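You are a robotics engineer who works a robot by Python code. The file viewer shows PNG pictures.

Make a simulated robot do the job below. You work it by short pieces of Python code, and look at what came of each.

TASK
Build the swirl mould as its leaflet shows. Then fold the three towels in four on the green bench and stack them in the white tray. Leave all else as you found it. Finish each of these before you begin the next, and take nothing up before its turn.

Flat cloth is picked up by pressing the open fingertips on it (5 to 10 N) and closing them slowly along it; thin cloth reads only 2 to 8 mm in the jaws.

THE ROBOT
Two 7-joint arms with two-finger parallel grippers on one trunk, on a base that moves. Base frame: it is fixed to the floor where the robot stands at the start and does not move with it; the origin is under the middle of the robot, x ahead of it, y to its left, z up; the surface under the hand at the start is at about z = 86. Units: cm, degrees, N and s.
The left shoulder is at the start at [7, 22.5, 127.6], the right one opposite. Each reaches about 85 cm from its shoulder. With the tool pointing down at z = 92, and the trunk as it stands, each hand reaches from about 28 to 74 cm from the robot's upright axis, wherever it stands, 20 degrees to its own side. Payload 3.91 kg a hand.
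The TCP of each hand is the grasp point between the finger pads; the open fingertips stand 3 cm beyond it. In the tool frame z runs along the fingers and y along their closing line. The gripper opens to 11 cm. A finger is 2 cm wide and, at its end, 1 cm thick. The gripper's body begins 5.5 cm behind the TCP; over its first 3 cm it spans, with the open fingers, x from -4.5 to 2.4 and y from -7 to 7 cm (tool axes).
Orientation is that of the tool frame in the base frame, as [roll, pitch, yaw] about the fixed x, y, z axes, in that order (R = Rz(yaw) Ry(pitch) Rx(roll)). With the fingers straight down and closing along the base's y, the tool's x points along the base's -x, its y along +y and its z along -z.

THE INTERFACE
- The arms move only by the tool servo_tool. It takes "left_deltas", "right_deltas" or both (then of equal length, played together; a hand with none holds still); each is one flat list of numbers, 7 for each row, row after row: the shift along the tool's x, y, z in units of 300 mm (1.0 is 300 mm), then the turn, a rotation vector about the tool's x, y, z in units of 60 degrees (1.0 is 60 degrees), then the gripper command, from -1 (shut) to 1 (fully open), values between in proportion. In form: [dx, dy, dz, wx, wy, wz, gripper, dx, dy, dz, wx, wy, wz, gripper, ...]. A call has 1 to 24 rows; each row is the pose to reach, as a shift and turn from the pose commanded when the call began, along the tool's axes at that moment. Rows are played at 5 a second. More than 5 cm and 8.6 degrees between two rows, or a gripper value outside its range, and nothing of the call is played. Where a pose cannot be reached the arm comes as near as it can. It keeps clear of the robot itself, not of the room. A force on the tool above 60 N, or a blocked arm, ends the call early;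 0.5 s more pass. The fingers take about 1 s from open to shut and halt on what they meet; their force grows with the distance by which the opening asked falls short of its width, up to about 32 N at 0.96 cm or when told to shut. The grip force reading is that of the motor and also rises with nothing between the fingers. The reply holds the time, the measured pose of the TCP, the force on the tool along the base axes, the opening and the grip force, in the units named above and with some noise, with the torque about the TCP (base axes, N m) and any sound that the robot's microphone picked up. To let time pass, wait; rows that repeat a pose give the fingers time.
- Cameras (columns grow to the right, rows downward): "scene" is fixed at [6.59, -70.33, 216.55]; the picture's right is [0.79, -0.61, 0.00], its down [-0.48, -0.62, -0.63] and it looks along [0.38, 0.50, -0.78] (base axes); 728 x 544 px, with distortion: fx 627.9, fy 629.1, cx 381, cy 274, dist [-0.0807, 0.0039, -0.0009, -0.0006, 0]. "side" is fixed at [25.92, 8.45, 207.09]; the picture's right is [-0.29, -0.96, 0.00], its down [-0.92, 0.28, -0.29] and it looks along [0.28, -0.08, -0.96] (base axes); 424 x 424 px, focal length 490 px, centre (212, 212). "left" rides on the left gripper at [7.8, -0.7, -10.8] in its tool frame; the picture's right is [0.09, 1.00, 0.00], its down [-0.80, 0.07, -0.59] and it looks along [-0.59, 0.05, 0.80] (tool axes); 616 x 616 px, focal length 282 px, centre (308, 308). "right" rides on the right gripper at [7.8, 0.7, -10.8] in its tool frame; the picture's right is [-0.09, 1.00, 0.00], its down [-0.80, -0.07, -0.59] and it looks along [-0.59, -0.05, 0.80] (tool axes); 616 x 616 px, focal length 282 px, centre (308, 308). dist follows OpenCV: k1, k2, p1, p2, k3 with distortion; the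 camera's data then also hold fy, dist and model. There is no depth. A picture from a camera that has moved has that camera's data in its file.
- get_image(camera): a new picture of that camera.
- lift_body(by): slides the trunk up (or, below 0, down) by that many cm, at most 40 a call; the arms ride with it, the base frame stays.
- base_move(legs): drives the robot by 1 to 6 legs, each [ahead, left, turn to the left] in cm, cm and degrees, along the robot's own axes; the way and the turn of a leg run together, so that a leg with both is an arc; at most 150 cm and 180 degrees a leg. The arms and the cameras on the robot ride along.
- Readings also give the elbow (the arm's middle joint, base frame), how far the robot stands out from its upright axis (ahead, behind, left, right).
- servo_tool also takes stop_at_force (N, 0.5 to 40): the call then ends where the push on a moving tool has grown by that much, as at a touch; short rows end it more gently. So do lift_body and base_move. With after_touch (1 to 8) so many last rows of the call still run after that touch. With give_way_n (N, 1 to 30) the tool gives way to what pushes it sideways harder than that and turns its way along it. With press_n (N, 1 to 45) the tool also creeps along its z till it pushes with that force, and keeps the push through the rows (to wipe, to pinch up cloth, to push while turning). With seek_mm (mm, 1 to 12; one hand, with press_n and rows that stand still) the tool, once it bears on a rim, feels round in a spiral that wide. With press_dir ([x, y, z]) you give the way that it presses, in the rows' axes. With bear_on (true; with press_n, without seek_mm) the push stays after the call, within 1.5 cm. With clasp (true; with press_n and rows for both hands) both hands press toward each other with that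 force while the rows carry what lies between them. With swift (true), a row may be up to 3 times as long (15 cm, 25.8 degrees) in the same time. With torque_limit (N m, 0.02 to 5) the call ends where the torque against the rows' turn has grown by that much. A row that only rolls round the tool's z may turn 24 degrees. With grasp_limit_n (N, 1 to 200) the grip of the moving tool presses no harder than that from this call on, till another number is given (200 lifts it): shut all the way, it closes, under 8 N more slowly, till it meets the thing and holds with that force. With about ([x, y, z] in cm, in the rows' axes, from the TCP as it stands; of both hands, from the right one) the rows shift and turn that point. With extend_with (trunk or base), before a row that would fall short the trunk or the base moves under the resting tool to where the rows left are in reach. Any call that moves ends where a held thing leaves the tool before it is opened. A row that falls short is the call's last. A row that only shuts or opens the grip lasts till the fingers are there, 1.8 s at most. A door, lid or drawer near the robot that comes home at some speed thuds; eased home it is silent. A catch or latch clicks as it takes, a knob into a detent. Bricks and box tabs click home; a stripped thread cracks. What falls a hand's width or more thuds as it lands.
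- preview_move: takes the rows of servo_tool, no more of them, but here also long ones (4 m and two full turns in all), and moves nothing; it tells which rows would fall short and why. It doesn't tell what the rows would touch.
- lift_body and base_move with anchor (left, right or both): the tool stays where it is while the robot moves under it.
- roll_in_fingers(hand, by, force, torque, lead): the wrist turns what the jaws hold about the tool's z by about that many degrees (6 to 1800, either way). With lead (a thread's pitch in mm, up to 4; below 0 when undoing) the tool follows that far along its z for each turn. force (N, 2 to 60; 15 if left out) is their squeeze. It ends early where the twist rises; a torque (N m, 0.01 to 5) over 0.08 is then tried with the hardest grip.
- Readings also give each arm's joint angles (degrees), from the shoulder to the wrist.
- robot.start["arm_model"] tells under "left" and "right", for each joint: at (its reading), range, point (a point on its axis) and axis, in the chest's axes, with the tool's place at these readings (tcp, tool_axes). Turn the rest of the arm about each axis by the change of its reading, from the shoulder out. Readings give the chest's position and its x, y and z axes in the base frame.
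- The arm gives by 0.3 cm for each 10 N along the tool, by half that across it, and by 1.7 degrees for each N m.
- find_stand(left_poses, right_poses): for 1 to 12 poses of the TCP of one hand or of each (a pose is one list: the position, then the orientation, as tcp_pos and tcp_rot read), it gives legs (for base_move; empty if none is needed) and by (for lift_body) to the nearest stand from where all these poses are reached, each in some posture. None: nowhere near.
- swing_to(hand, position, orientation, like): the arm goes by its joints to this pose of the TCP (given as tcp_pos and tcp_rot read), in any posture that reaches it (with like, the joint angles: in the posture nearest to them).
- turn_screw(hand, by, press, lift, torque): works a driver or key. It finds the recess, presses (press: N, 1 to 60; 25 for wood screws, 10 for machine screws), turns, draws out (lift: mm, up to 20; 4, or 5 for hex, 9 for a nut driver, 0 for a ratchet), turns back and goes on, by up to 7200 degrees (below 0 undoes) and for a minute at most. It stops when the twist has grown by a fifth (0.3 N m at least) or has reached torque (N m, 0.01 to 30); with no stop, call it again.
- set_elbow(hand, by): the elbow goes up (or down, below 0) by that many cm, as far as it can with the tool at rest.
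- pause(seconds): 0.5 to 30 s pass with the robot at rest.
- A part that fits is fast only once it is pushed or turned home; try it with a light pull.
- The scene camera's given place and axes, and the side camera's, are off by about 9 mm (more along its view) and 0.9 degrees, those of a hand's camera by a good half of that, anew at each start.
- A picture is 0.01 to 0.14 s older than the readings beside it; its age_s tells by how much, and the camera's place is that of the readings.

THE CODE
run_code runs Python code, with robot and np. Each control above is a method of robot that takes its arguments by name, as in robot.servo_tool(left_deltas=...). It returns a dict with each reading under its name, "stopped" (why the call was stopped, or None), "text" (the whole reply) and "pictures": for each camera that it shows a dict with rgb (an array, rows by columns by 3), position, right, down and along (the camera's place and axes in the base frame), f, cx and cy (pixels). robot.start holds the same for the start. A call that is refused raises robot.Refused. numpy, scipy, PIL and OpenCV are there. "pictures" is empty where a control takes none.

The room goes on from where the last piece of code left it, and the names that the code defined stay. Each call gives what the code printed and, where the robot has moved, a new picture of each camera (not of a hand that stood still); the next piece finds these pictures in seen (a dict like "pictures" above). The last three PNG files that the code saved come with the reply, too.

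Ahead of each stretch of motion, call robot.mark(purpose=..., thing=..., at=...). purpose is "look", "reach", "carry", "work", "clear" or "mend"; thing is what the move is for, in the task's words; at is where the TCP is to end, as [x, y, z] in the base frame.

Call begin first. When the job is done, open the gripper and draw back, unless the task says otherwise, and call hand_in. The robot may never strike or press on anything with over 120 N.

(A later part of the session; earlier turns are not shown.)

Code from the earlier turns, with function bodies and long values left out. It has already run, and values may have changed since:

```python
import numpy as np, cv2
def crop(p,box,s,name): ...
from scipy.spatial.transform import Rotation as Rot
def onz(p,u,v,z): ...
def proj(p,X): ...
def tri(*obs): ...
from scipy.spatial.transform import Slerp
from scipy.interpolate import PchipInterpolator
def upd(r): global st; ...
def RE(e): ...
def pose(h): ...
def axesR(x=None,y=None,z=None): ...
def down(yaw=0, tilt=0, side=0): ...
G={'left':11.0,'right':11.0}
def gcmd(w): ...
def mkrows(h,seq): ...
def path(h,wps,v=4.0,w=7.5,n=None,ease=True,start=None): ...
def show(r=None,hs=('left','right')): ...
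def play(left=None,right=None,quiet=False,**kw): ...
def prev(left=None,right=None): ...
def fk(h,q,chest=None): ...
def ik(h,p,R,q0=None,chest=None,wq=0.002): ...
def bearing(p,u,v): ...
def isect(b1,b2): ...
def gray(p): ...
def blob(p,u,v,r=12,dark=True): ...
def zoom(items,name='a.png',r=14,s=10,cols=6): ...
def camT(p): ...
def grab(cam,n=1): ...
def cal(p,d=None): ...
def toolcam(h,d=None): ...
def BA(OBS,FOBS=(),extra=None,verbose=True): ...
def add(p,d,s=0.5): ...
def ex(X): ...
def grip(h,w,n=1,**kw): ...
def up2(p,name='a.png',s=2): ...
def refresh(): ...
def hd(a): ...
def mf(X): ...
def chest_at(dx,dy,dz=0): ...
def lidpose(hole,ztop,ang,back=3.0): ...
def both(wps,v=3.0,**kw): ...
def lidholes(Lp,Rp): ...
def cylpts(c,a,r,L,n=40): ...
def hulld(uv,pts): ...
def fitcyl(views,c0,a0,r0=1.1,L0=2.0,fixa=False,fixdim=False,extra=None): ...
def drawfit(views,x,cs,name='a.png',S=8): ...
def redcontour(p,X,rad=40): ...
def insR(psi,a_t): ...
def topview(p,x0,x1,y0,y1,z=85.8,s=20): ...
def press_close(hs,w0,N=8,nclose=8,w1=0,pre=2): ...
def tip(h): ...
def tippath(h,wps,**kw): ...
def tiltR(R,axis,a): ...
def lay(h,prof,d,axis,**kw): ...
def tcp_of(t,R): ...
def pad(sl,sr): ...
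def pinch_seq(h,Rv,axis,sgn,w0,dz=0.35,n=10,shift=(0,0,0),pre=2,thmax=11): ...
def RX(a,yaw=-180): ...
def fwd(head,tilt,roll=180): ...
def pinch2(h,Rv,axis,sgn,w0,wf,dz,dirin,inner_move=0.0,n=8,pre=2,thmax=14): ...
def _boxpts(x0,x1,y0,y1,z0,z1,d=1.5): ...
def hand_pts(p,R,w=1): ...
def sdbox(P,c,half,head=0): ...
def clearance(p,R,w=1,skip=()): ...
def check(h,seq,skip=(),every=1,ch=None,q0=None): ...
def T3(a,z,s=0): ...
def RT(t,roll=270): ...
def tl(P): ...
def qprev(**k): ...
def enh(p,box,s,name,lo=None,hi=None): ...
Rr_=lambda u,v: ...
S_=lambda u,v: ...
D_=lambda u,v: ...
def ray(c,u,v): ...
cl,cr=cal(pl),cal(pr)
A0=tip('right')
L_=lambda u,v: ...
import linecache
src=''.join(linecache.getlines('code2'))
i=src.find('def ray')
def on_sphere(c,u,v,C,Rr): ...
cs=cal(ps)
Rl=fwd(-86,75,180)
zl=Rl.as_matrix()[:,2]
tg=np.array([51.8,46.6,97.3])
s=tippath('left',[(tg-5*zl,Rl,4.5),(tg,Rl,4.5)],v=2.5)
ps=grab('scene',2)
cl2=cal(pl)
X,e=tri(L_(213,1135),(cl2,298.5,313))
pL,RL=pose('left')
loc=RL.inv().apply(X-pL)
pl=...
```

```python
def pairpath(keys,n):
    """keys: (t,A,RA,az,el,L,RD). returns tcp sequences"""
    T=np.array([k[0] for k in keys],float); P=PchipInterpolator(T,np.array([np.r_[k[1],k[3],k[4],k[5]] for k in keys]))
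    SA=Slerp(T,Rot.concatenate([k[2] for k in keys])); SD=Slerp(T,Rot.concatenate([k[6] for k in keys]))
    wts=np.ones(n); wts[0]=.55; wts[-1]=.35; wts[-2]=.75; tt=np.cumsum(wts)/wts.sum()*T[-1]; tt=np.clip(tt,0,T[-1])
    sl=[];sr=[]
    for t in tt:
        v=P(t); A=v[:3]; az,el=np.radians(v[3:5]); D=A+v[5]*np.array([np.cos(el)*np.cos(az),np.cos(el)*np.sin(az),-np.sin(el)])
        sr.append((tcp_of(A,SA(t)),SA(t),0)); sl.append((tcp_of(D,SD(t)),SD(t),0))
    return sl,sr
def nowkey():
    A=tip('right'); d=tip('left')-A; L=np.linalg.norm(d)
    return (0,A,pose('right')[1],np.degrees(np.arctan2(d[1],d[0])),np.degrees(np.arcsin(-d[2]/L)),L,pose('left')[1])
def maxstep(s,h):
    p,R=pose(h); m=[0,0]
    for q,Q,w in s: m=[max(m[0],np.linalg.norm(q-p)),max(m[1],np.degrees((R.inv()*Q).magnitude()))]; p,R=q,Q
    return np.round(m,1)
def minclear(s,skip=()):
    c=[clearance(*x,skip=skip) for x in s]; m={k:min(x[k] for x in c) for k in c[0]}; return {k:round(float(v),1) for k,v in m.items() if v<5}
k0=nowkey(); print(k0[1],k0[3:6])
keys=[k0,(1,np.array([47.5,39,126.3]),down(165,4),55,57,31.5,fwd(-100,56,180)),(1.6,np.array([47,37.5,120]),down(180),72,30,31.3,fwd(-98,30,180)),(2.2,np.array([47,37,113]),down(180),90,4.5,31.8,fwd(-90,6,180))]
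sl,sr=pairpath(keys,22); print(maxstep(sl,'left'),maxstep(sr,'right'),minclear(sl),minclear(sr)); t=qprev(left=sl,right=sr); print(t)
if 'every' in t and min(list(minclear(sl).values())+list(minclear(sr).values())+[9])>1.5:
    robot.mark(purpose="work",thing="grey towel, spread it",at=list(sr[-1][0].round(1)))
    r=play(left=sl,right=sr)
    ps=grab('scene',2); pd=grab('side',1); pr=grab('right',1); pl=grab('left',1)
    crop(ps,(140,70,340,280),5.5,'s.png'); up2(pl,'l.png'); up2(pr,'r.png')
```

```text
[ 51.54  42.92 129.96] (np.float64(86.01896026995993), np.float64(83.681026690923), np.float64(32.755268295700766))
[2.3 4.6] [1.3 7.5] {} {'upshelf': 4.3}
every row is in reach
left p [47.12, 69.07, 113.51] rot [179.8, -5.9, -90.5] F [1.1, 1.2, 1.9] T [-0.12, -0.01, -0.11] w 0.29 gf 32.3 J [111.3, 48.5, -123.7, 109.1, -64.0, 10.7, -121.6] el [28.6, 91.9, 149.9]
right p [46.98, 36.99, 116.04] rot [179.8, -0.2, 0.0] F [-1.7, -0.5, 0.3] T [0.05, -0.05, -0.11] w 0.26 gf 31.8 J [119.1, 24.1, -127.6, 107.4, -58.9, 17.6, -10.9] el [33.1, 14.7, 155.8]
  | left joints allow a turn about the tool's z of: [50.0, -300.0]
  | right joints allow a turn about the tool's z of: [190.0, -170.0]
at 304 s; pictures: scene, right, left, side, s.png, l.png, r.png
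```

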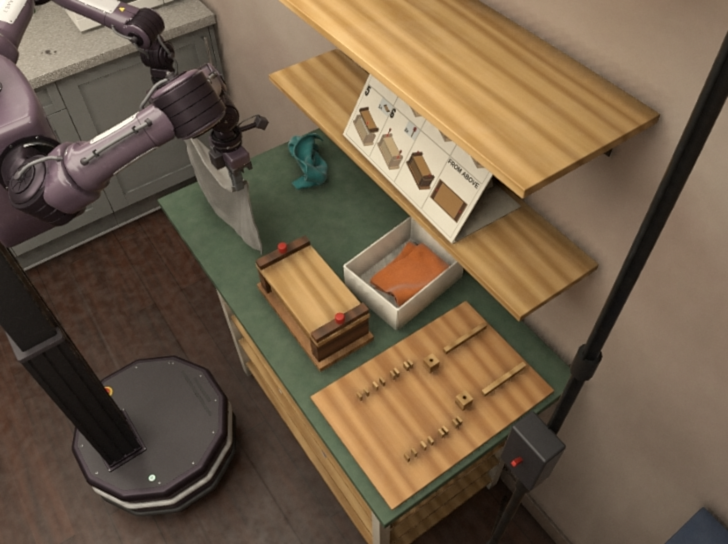

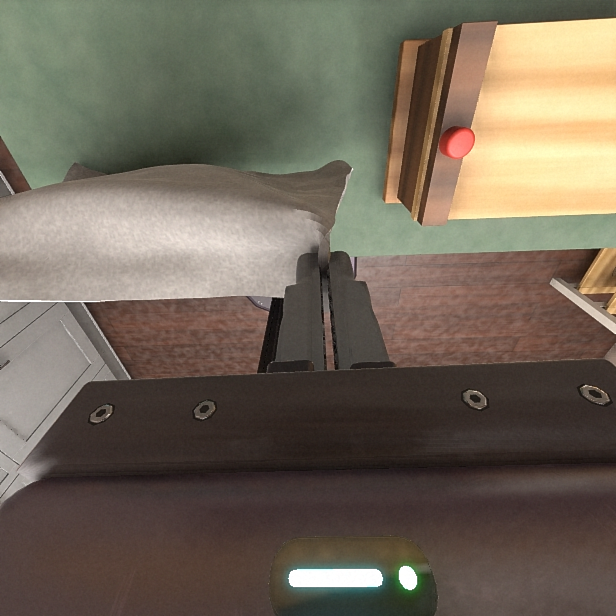

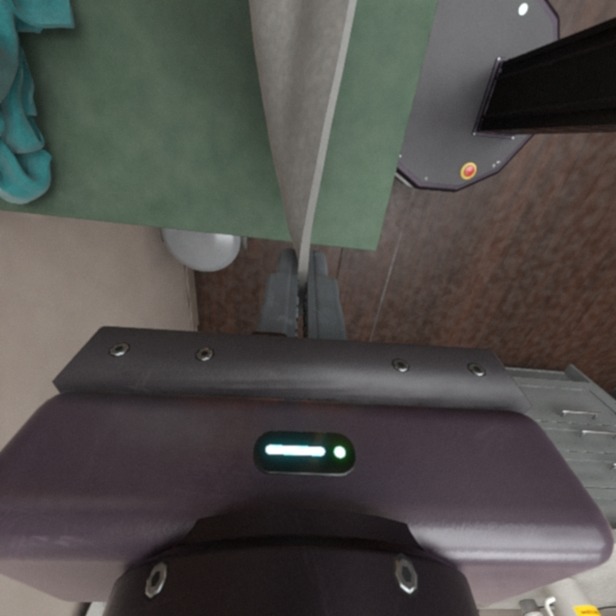

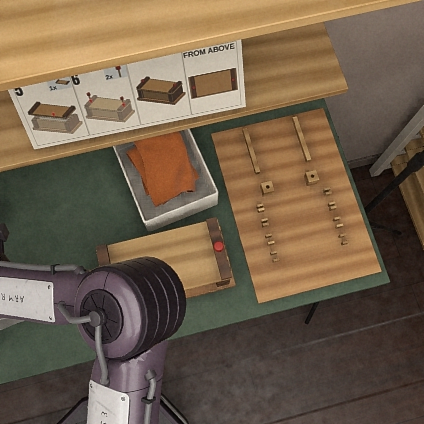

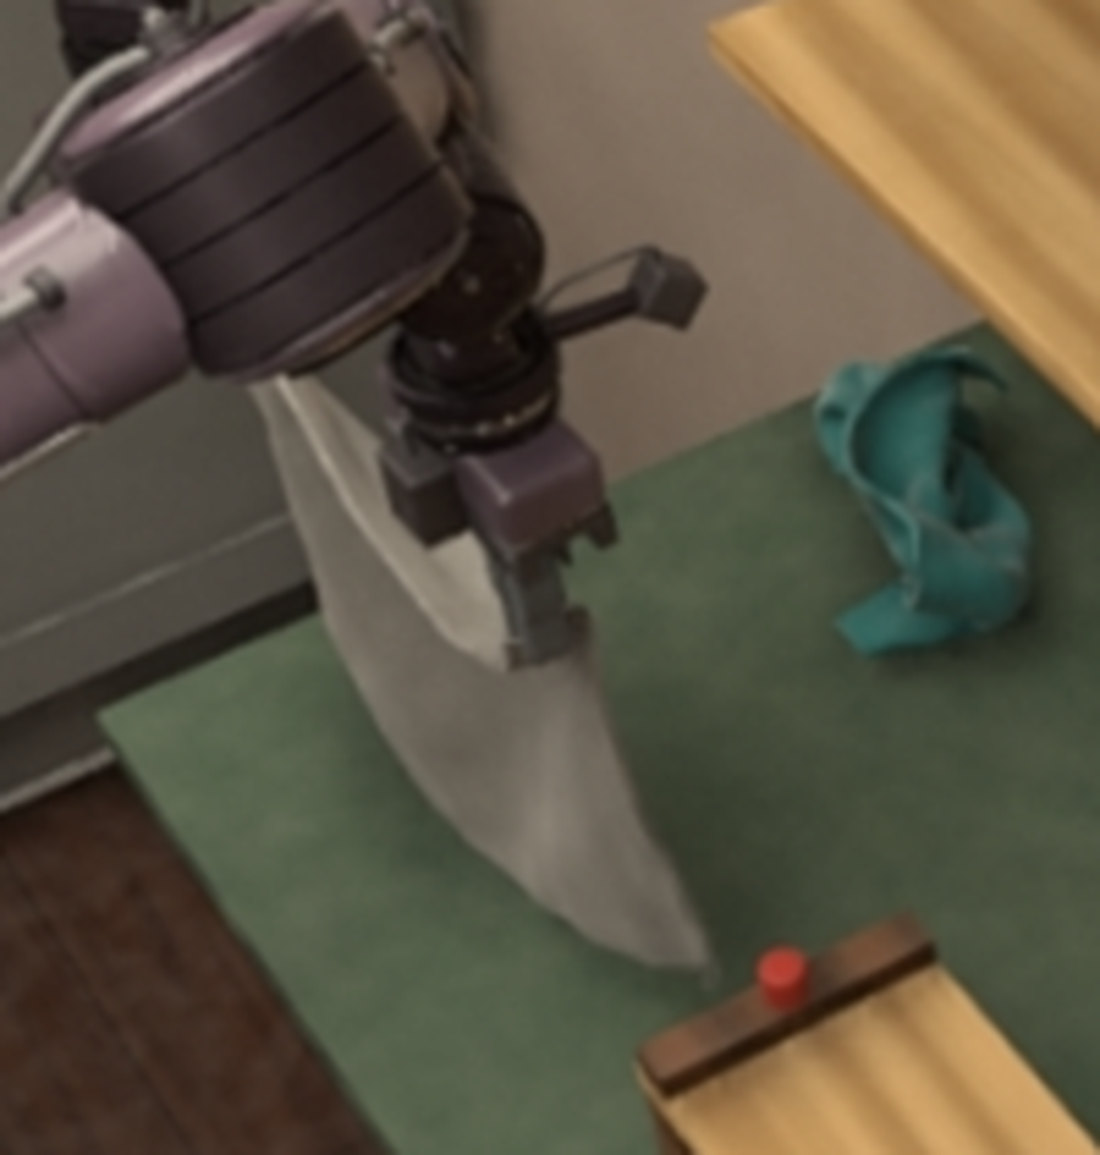

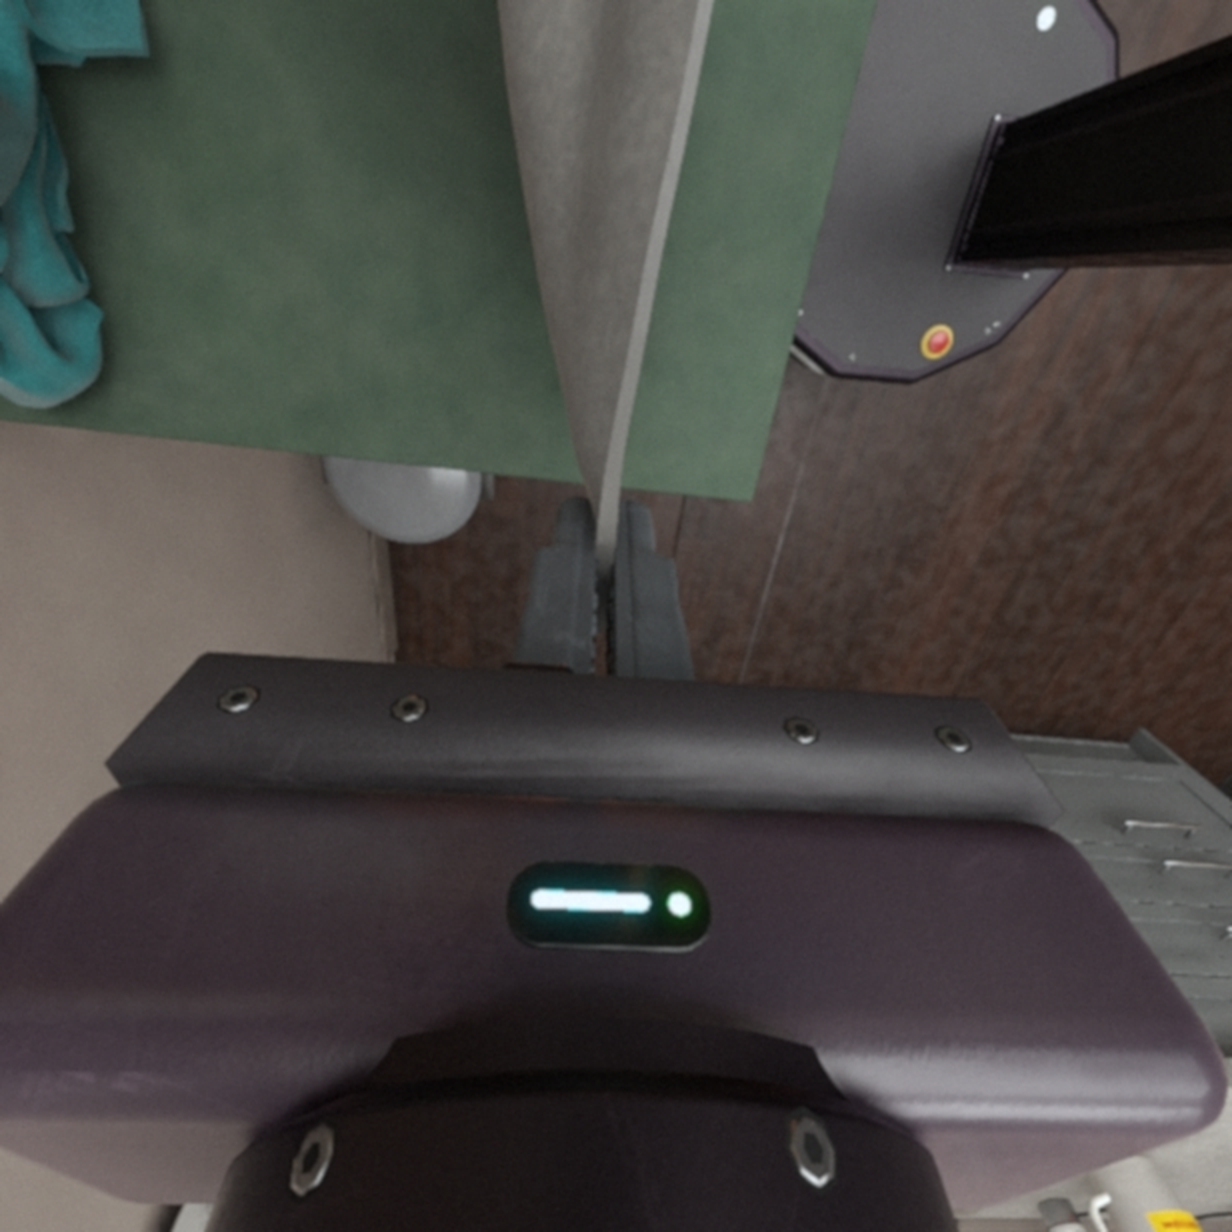

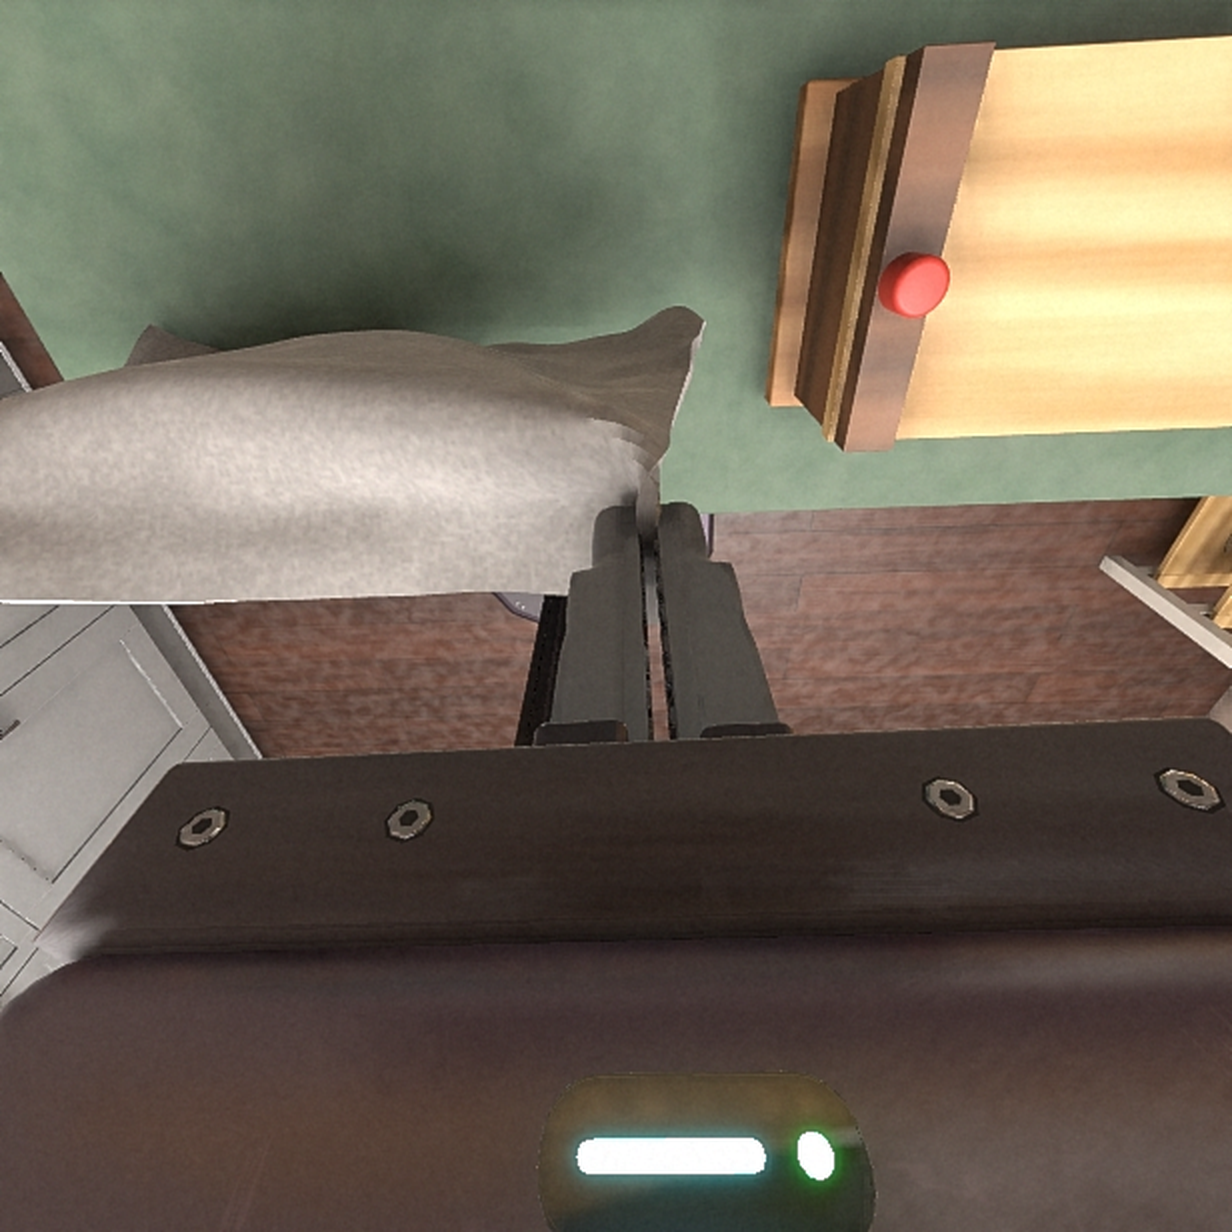

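```python
ps=grab('scene',3); pr=grab('right',2); cs,cr=cal(ps),cal(pr)
enh(ps,(180,125,290,260),8,'s.png'); enh(pr,(40,130,380,320),4,'r.png')
print(tri((cs,268.7,249.1),(cr,351.5,161.5)), tip('right'), tip('left'))
for z in (86.5,87.5,88.5,90): print(onz(cr,75,162.5,z).round(1), proj(cs,onz(cr,75,162.5,z)).round(1))
```

```text
(array([48.9 , 32.91, 92.63]), [0.61, 0.61]) [ 46.99  36.98 113.04] [ 47.11  68.76 110.53]
[49.9 67.  86.5] [213.  192.7]
[50.  66.2 87.5] [213.8 191.5]
[50.1 65.5 88.5] [214.6 190.3]
[50.3 64.3 90. ] [215.9 188.5]
at 306 s; pictures: s.png, r.png
```

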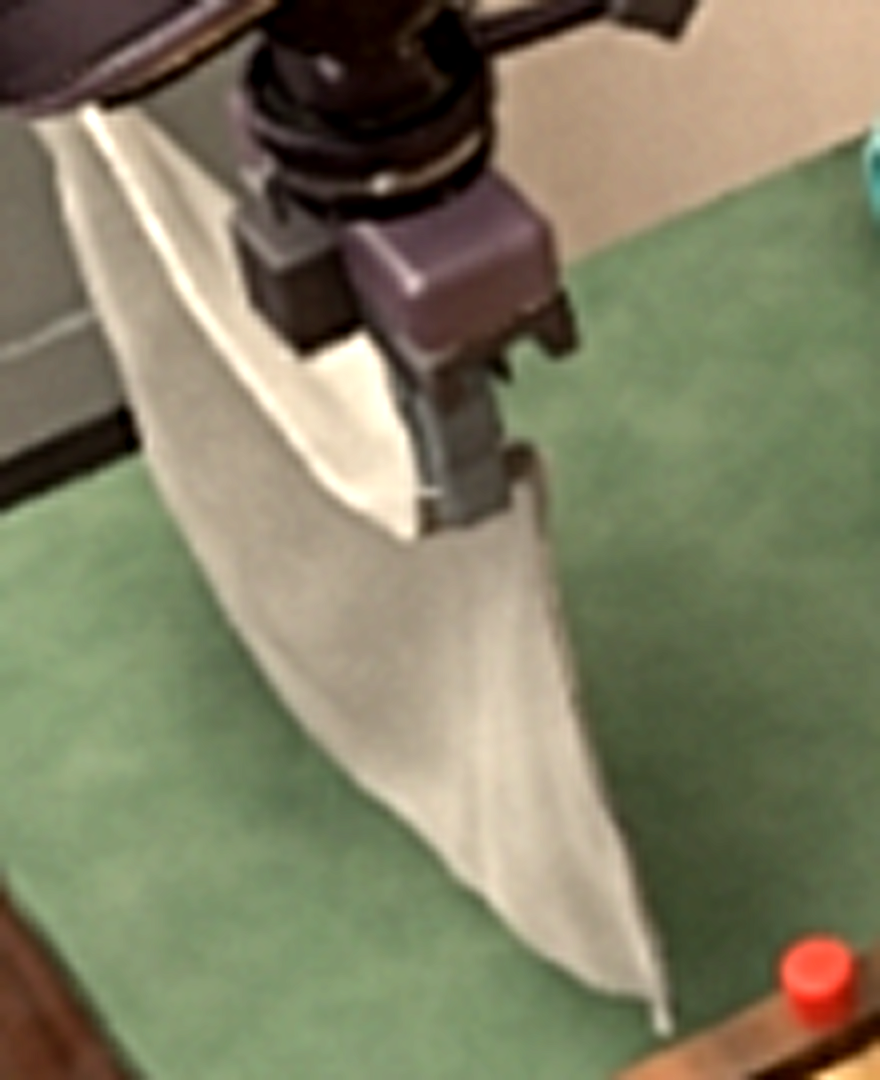

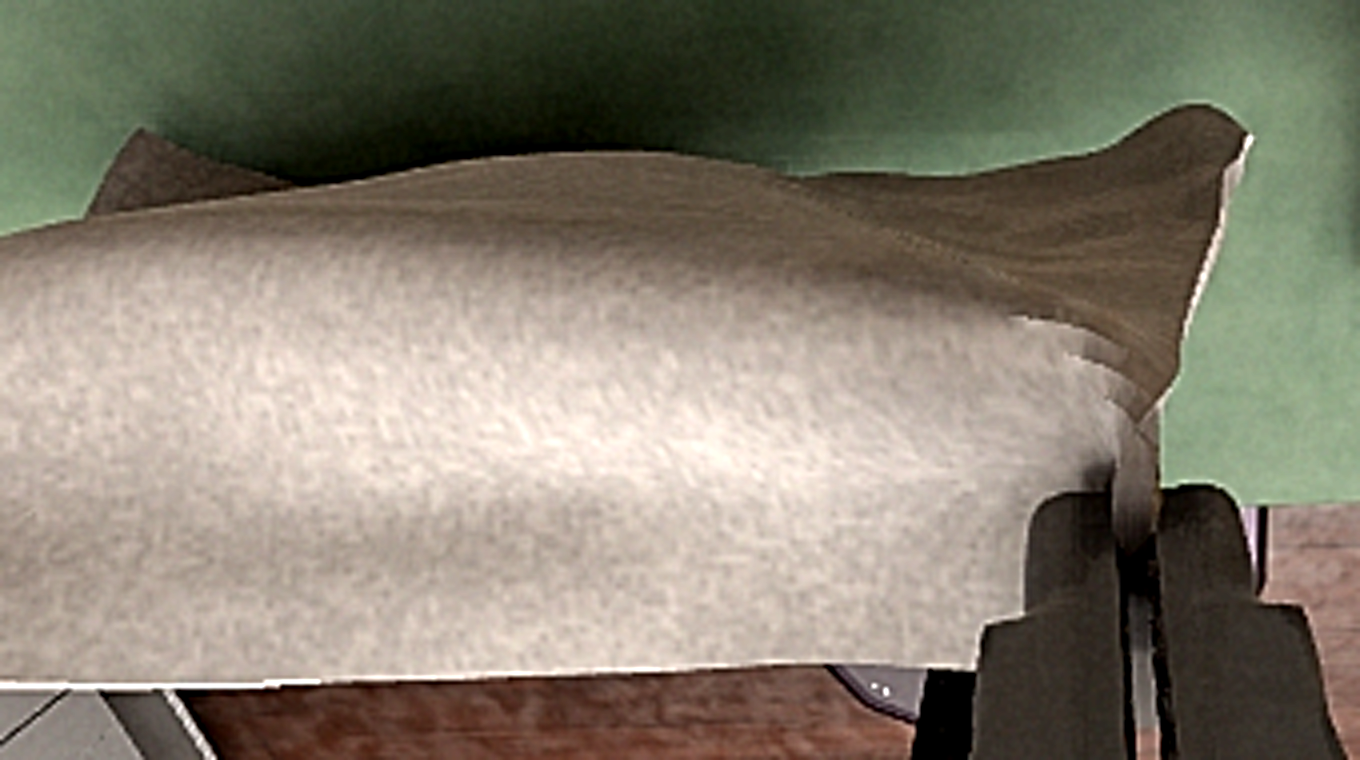

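```python
def twopath(wl,wr,v=3.0,w=6):
    a=tippath('left',wl,v=v,w=w); b=tippath('right',wr,v=v,w=w); n=max(len(a),len(b))
    # common timing through the same waypoint indices
    def build(h,wp,T):
        P=np.array([tip(h)]+[np.array(x[0],float) for x in wp]); Rs=Rot.concatenate([pose(h)[1]]+[x[1] for x in wp]); W=[G[h]]+[x[2] for x in wp]
        f=PchipInterpolator(T,P) if len(T)>2 else (lambda t:P[0]+(P[1]-P[0])*t/T[-1]); S=Slerp(T,Rs)
        wts=np.ones(n); 
        if n>=4: wts[0]=.55; wts[-1]=.35; wts[-2]=.75
        tt=np.clip(np.cumsum(wts)/wts.sum()*T[-1],0,T[-1])
        return [(tcp_of(f(t),S(t)),S(t),float(np.interp(t,T,W))) for t in tt]
    T=[0]
    for i in range(len(wl)):
        d=[]
        for h,wp in(('left',wl),('right',wr)):
            p0,R0=(tip(h),pose(h)[1]) if i==0 else (np.array(wp[i-1][0],float),wp[i-1][1])
            d+=[np.linalg.norm(np.array(wp[i][0])-p0)/v,np.degrees((R0.inv()*wp[i][1]).magnitude())/w]
        T.append(T[-1]+max(max(d),1e-2))
    T=np.array(T); n=int(np.ceil(T[-1]+1.5))
    return build('left',wl,T),build('right',wr,T)
RD=down(-270); RA=down(180)
wr=[((38.5,38.3,112),RA,0),((41.5,38.5,108.8),RA,0),((49,38.5,104),RA,0),((57,38.5,99.2),RA,0)]
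wl=[((38.5,70.2,110.8),RD,0),((41.5,70.5,107.6),RD,0),((49,70.5,102.6),RD,0),((57,70.5,97.5),RD,0)]
sl,sr=twopath(wl,wr,v=2.4); t=qprev(left=sl,right=sr); print(t,len(sl),minclear(sl),minclear(sr),maxstep(sl,'left'))
if 'every' in t:
    robot.mark(purpose="work",thing="grey towel, lay it on the bench",at=list(sr[-1][0].round(1)))
    r=play(left=sl,right=sr)
    ps=grab('scene',3); pd=grab('side',2); pr=grab('right',2); pl=grab('left',2)
    crop(ps,(140,110,340,290),5.5,'s.png'); up2(pl,'l.png'); up2(pr,'r.png')
```

```text
every row is in reach 15 {} {'shelf': 4.1} [3.4 1.6]
left p [57.01, 70.43, 100.53] rot [-179.9, -0.1, -89.9] F [0.2, 1.4, 0.5] T [-0.26, -0.02, 0.03] w 0.29 gf 32.1 J [90.5, 28.8, -125.2, 72.1, -56.1, 10.3, -133.1] el [35.5, 83.5, 142.3]
right p [56.99, 38.5, 102.18] rot [-179.9, 0.1, -0.1] F [-2.5, -0.3, 1.5] T [-0.15, -0.33, -0.13] w 0.26 gf 32.0 J [92.2, 10.9, -126.1, 68.0, -56.7, 14.6, -29.4] el [37.8, 21.4, 143.2]
  | left joints allow a turn about the tool's z of: [50.0, -330.0]
  | right joints allow a turn about the tool's z of: [220.0, -150.0]
at 309 s; pictures: scene, right, left, side, s.png, l.png, r.png
```

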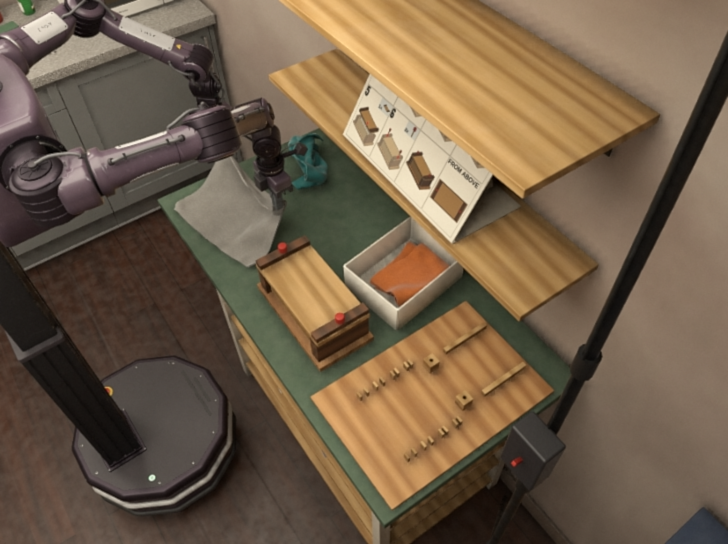

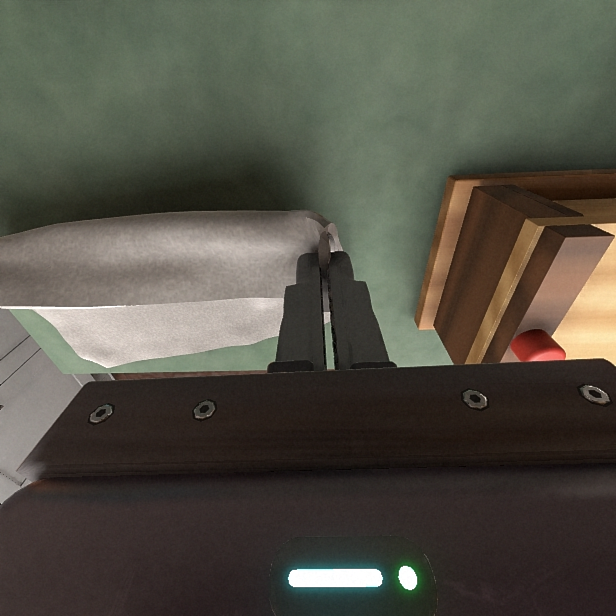

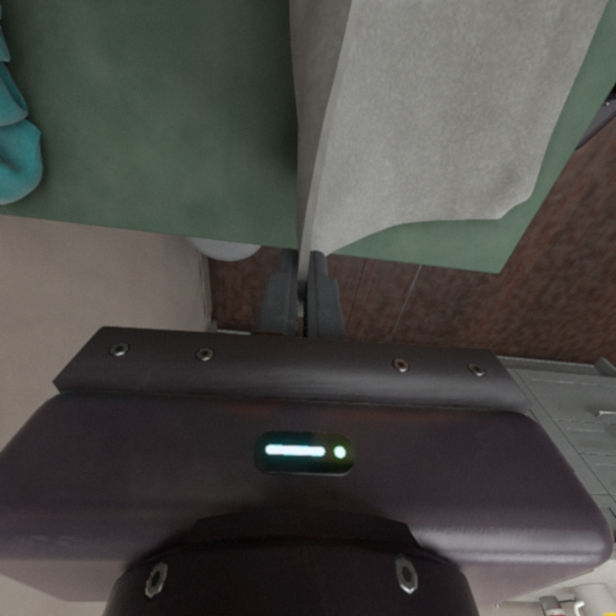

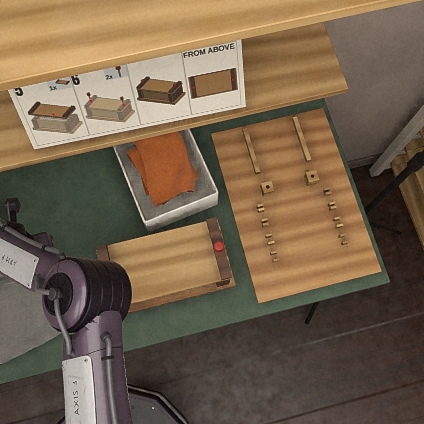

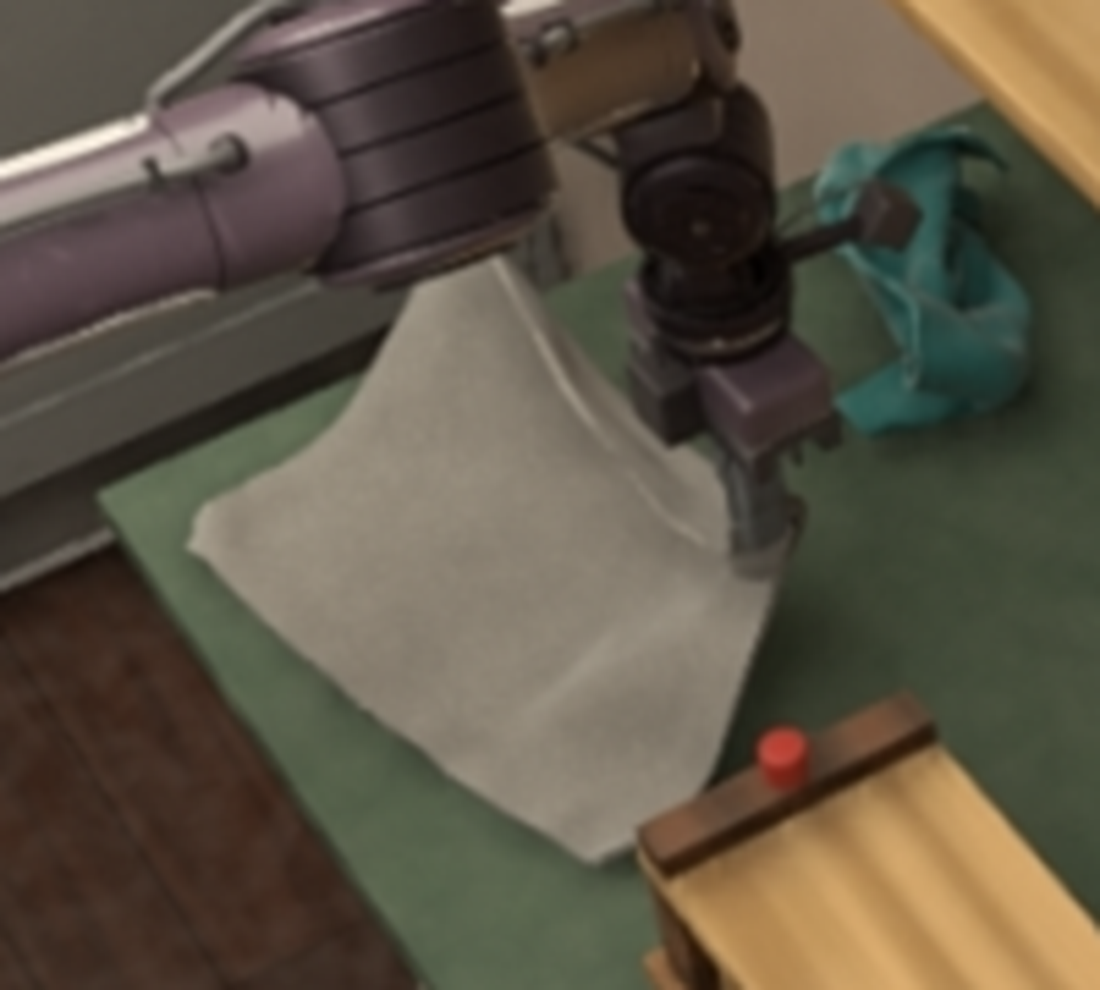

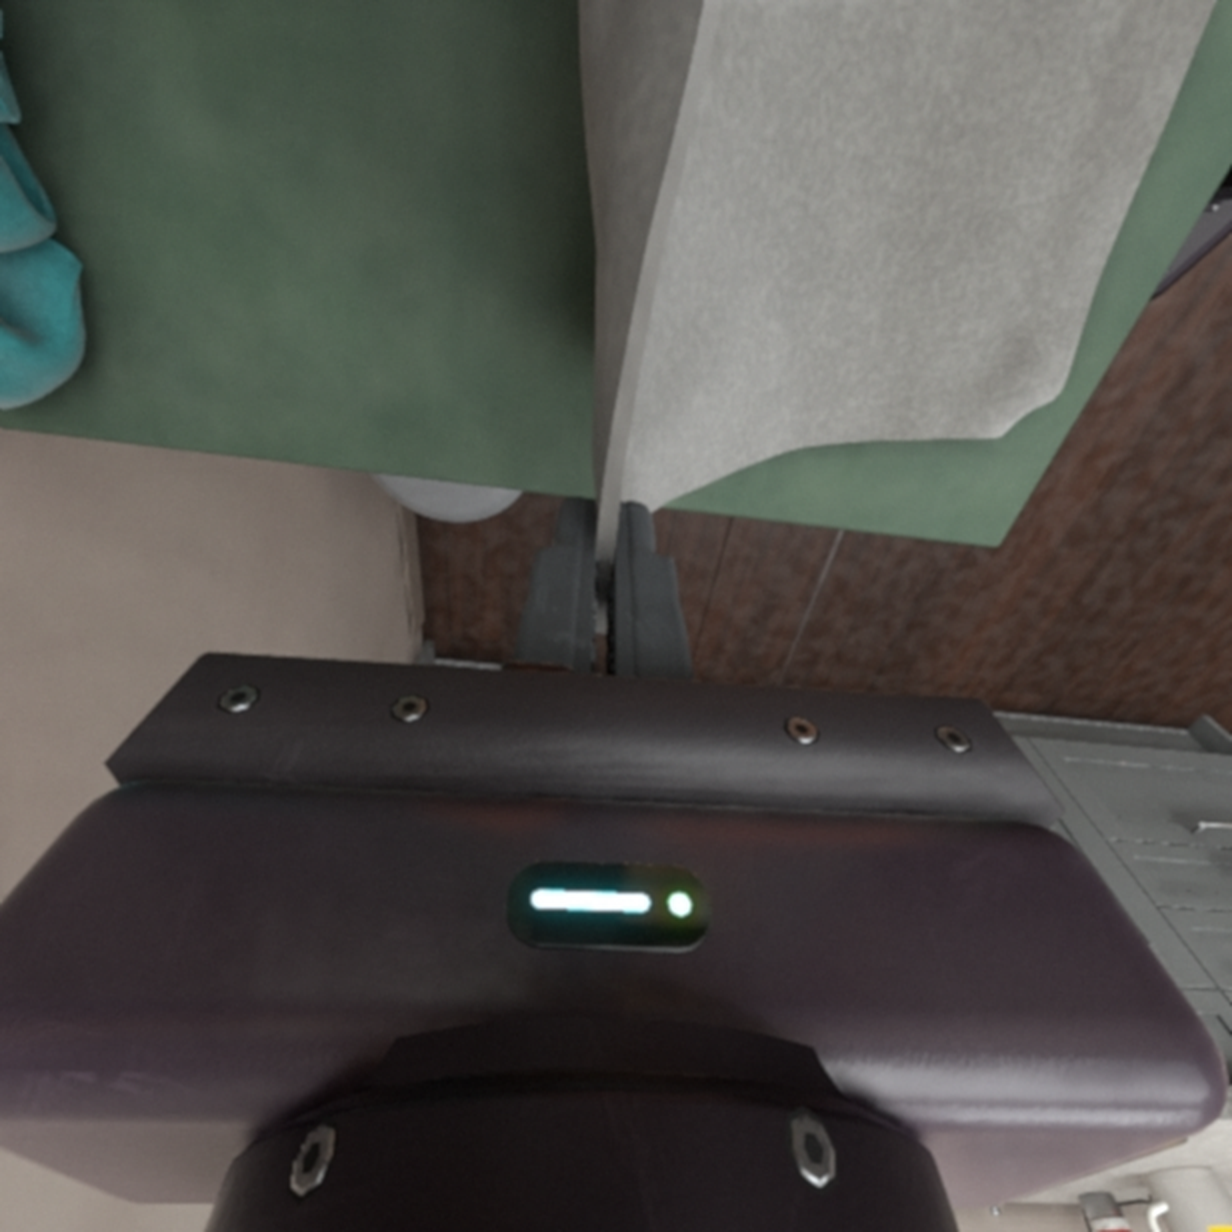

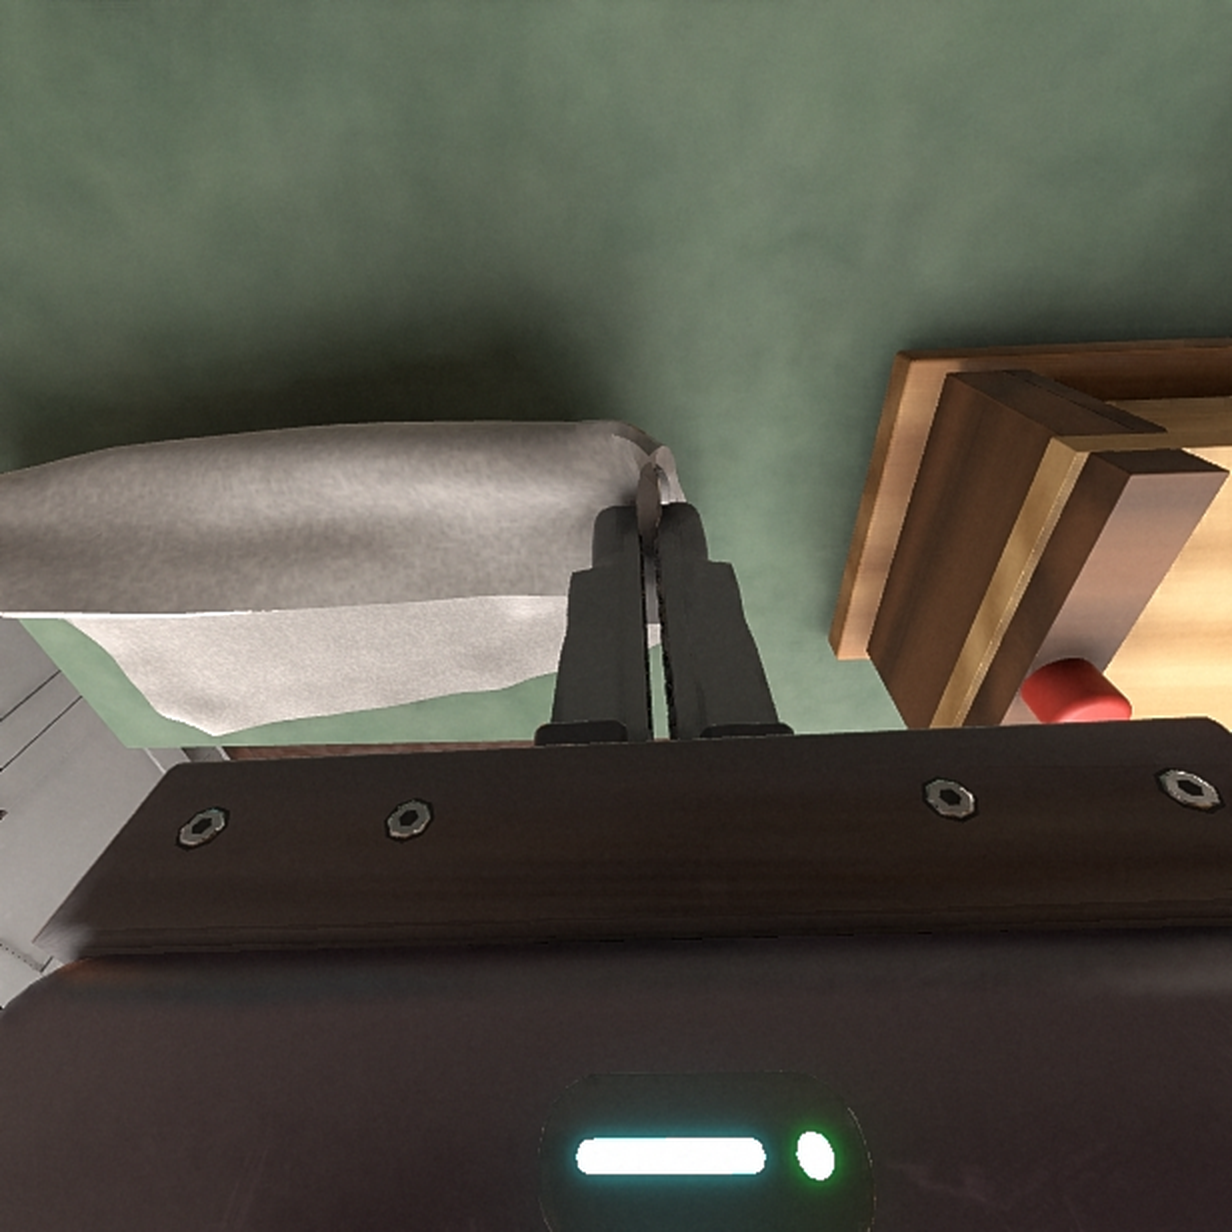

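```python
topview(ps,32,62,28,78,z=86.4,s=22).save('a.png'); topview(pl,32,62,55,78,z=86.4,s=32).save('b.png'); topview(pd,32,62,28,54,z=86.4,s=28).save('c.png')
```

```text
at 309 s; pictures: a.png, b.png, c.png
```

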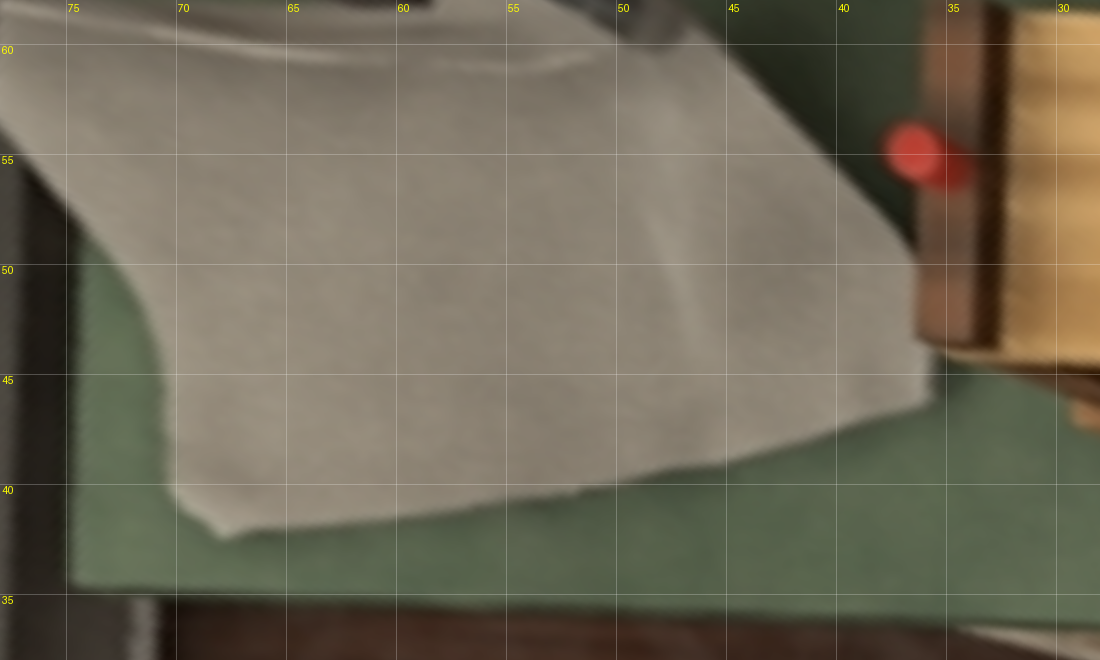

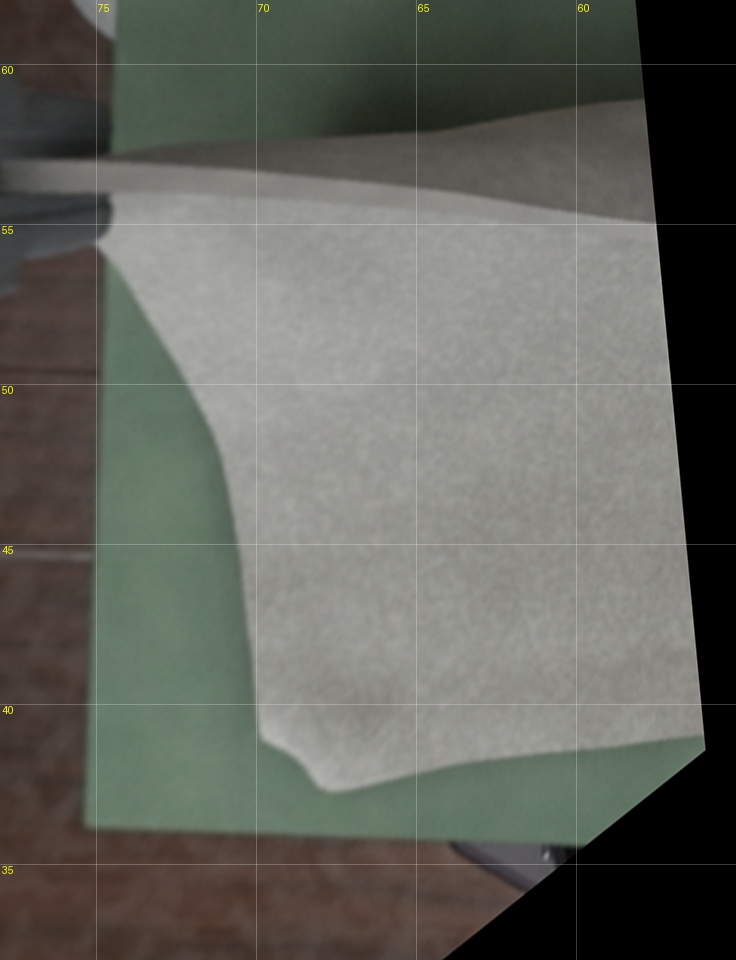

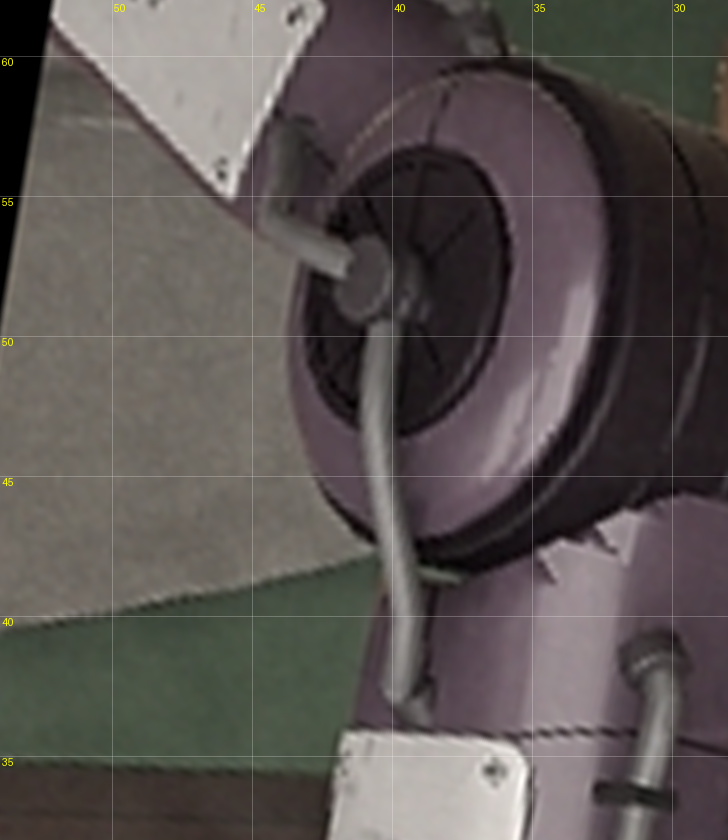

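```python
wr=[((60,38.6,97.3),RA,0)]; wl=[((63,70.5,96.3),RD,0)]
sl,sr=twopath(wl,wr,v=1.6); t=qprev(left=sl,right=sr); print(t,len(sl),minclear(sl),minclear(sr))
if 'every' in t and min(list(minclear(sl).values())+list(minclear(sr).values())+[9])>0.8:
    r=play(left=sl,right=sr)
    ps=grab('scene',3); pd=grab('side',2); pr=grab('right',2); pl=grab('left',2)
    topview(ps,32,66,28,78,z=86.4,s=22).save('a.png'); up2(pl,'l.png')
```

```text
every row is in reach 6 {} {'shelf': 3.9}
left p [62.98, 70.54, 99.27] rot [-179.9, -0.1, -89.9] F [2.2, 1.8, 1.3] T [-0.19, 0.28, -0.08] w 0.29 gf 31.9 J [85.7, 16.9, -128.0, 48.3, -55.7, 21.3, -140.0] el [37.4, 77.7, 139.7]
right p [60.05, 38.6, 100.27] rot [-179.9, 0.1, -0.1] F [-2.7, -0.1, 0.7] T [-0.11, -0.33, -0.08] w 0.26 gf 32.3 J [87.1, 5.6, -125.4, 53.7, -58.1, 17.7, -36.1] el [38.0, 24.1, 140.4]
  | left joints allow a turn about the tool's z of: [40.0, -360.0]
  | right joints allow a turn about the tool's z of: [240.0, -150.0]
at 312 s; pictures: scene, right, left, side, a.png, l.png
```

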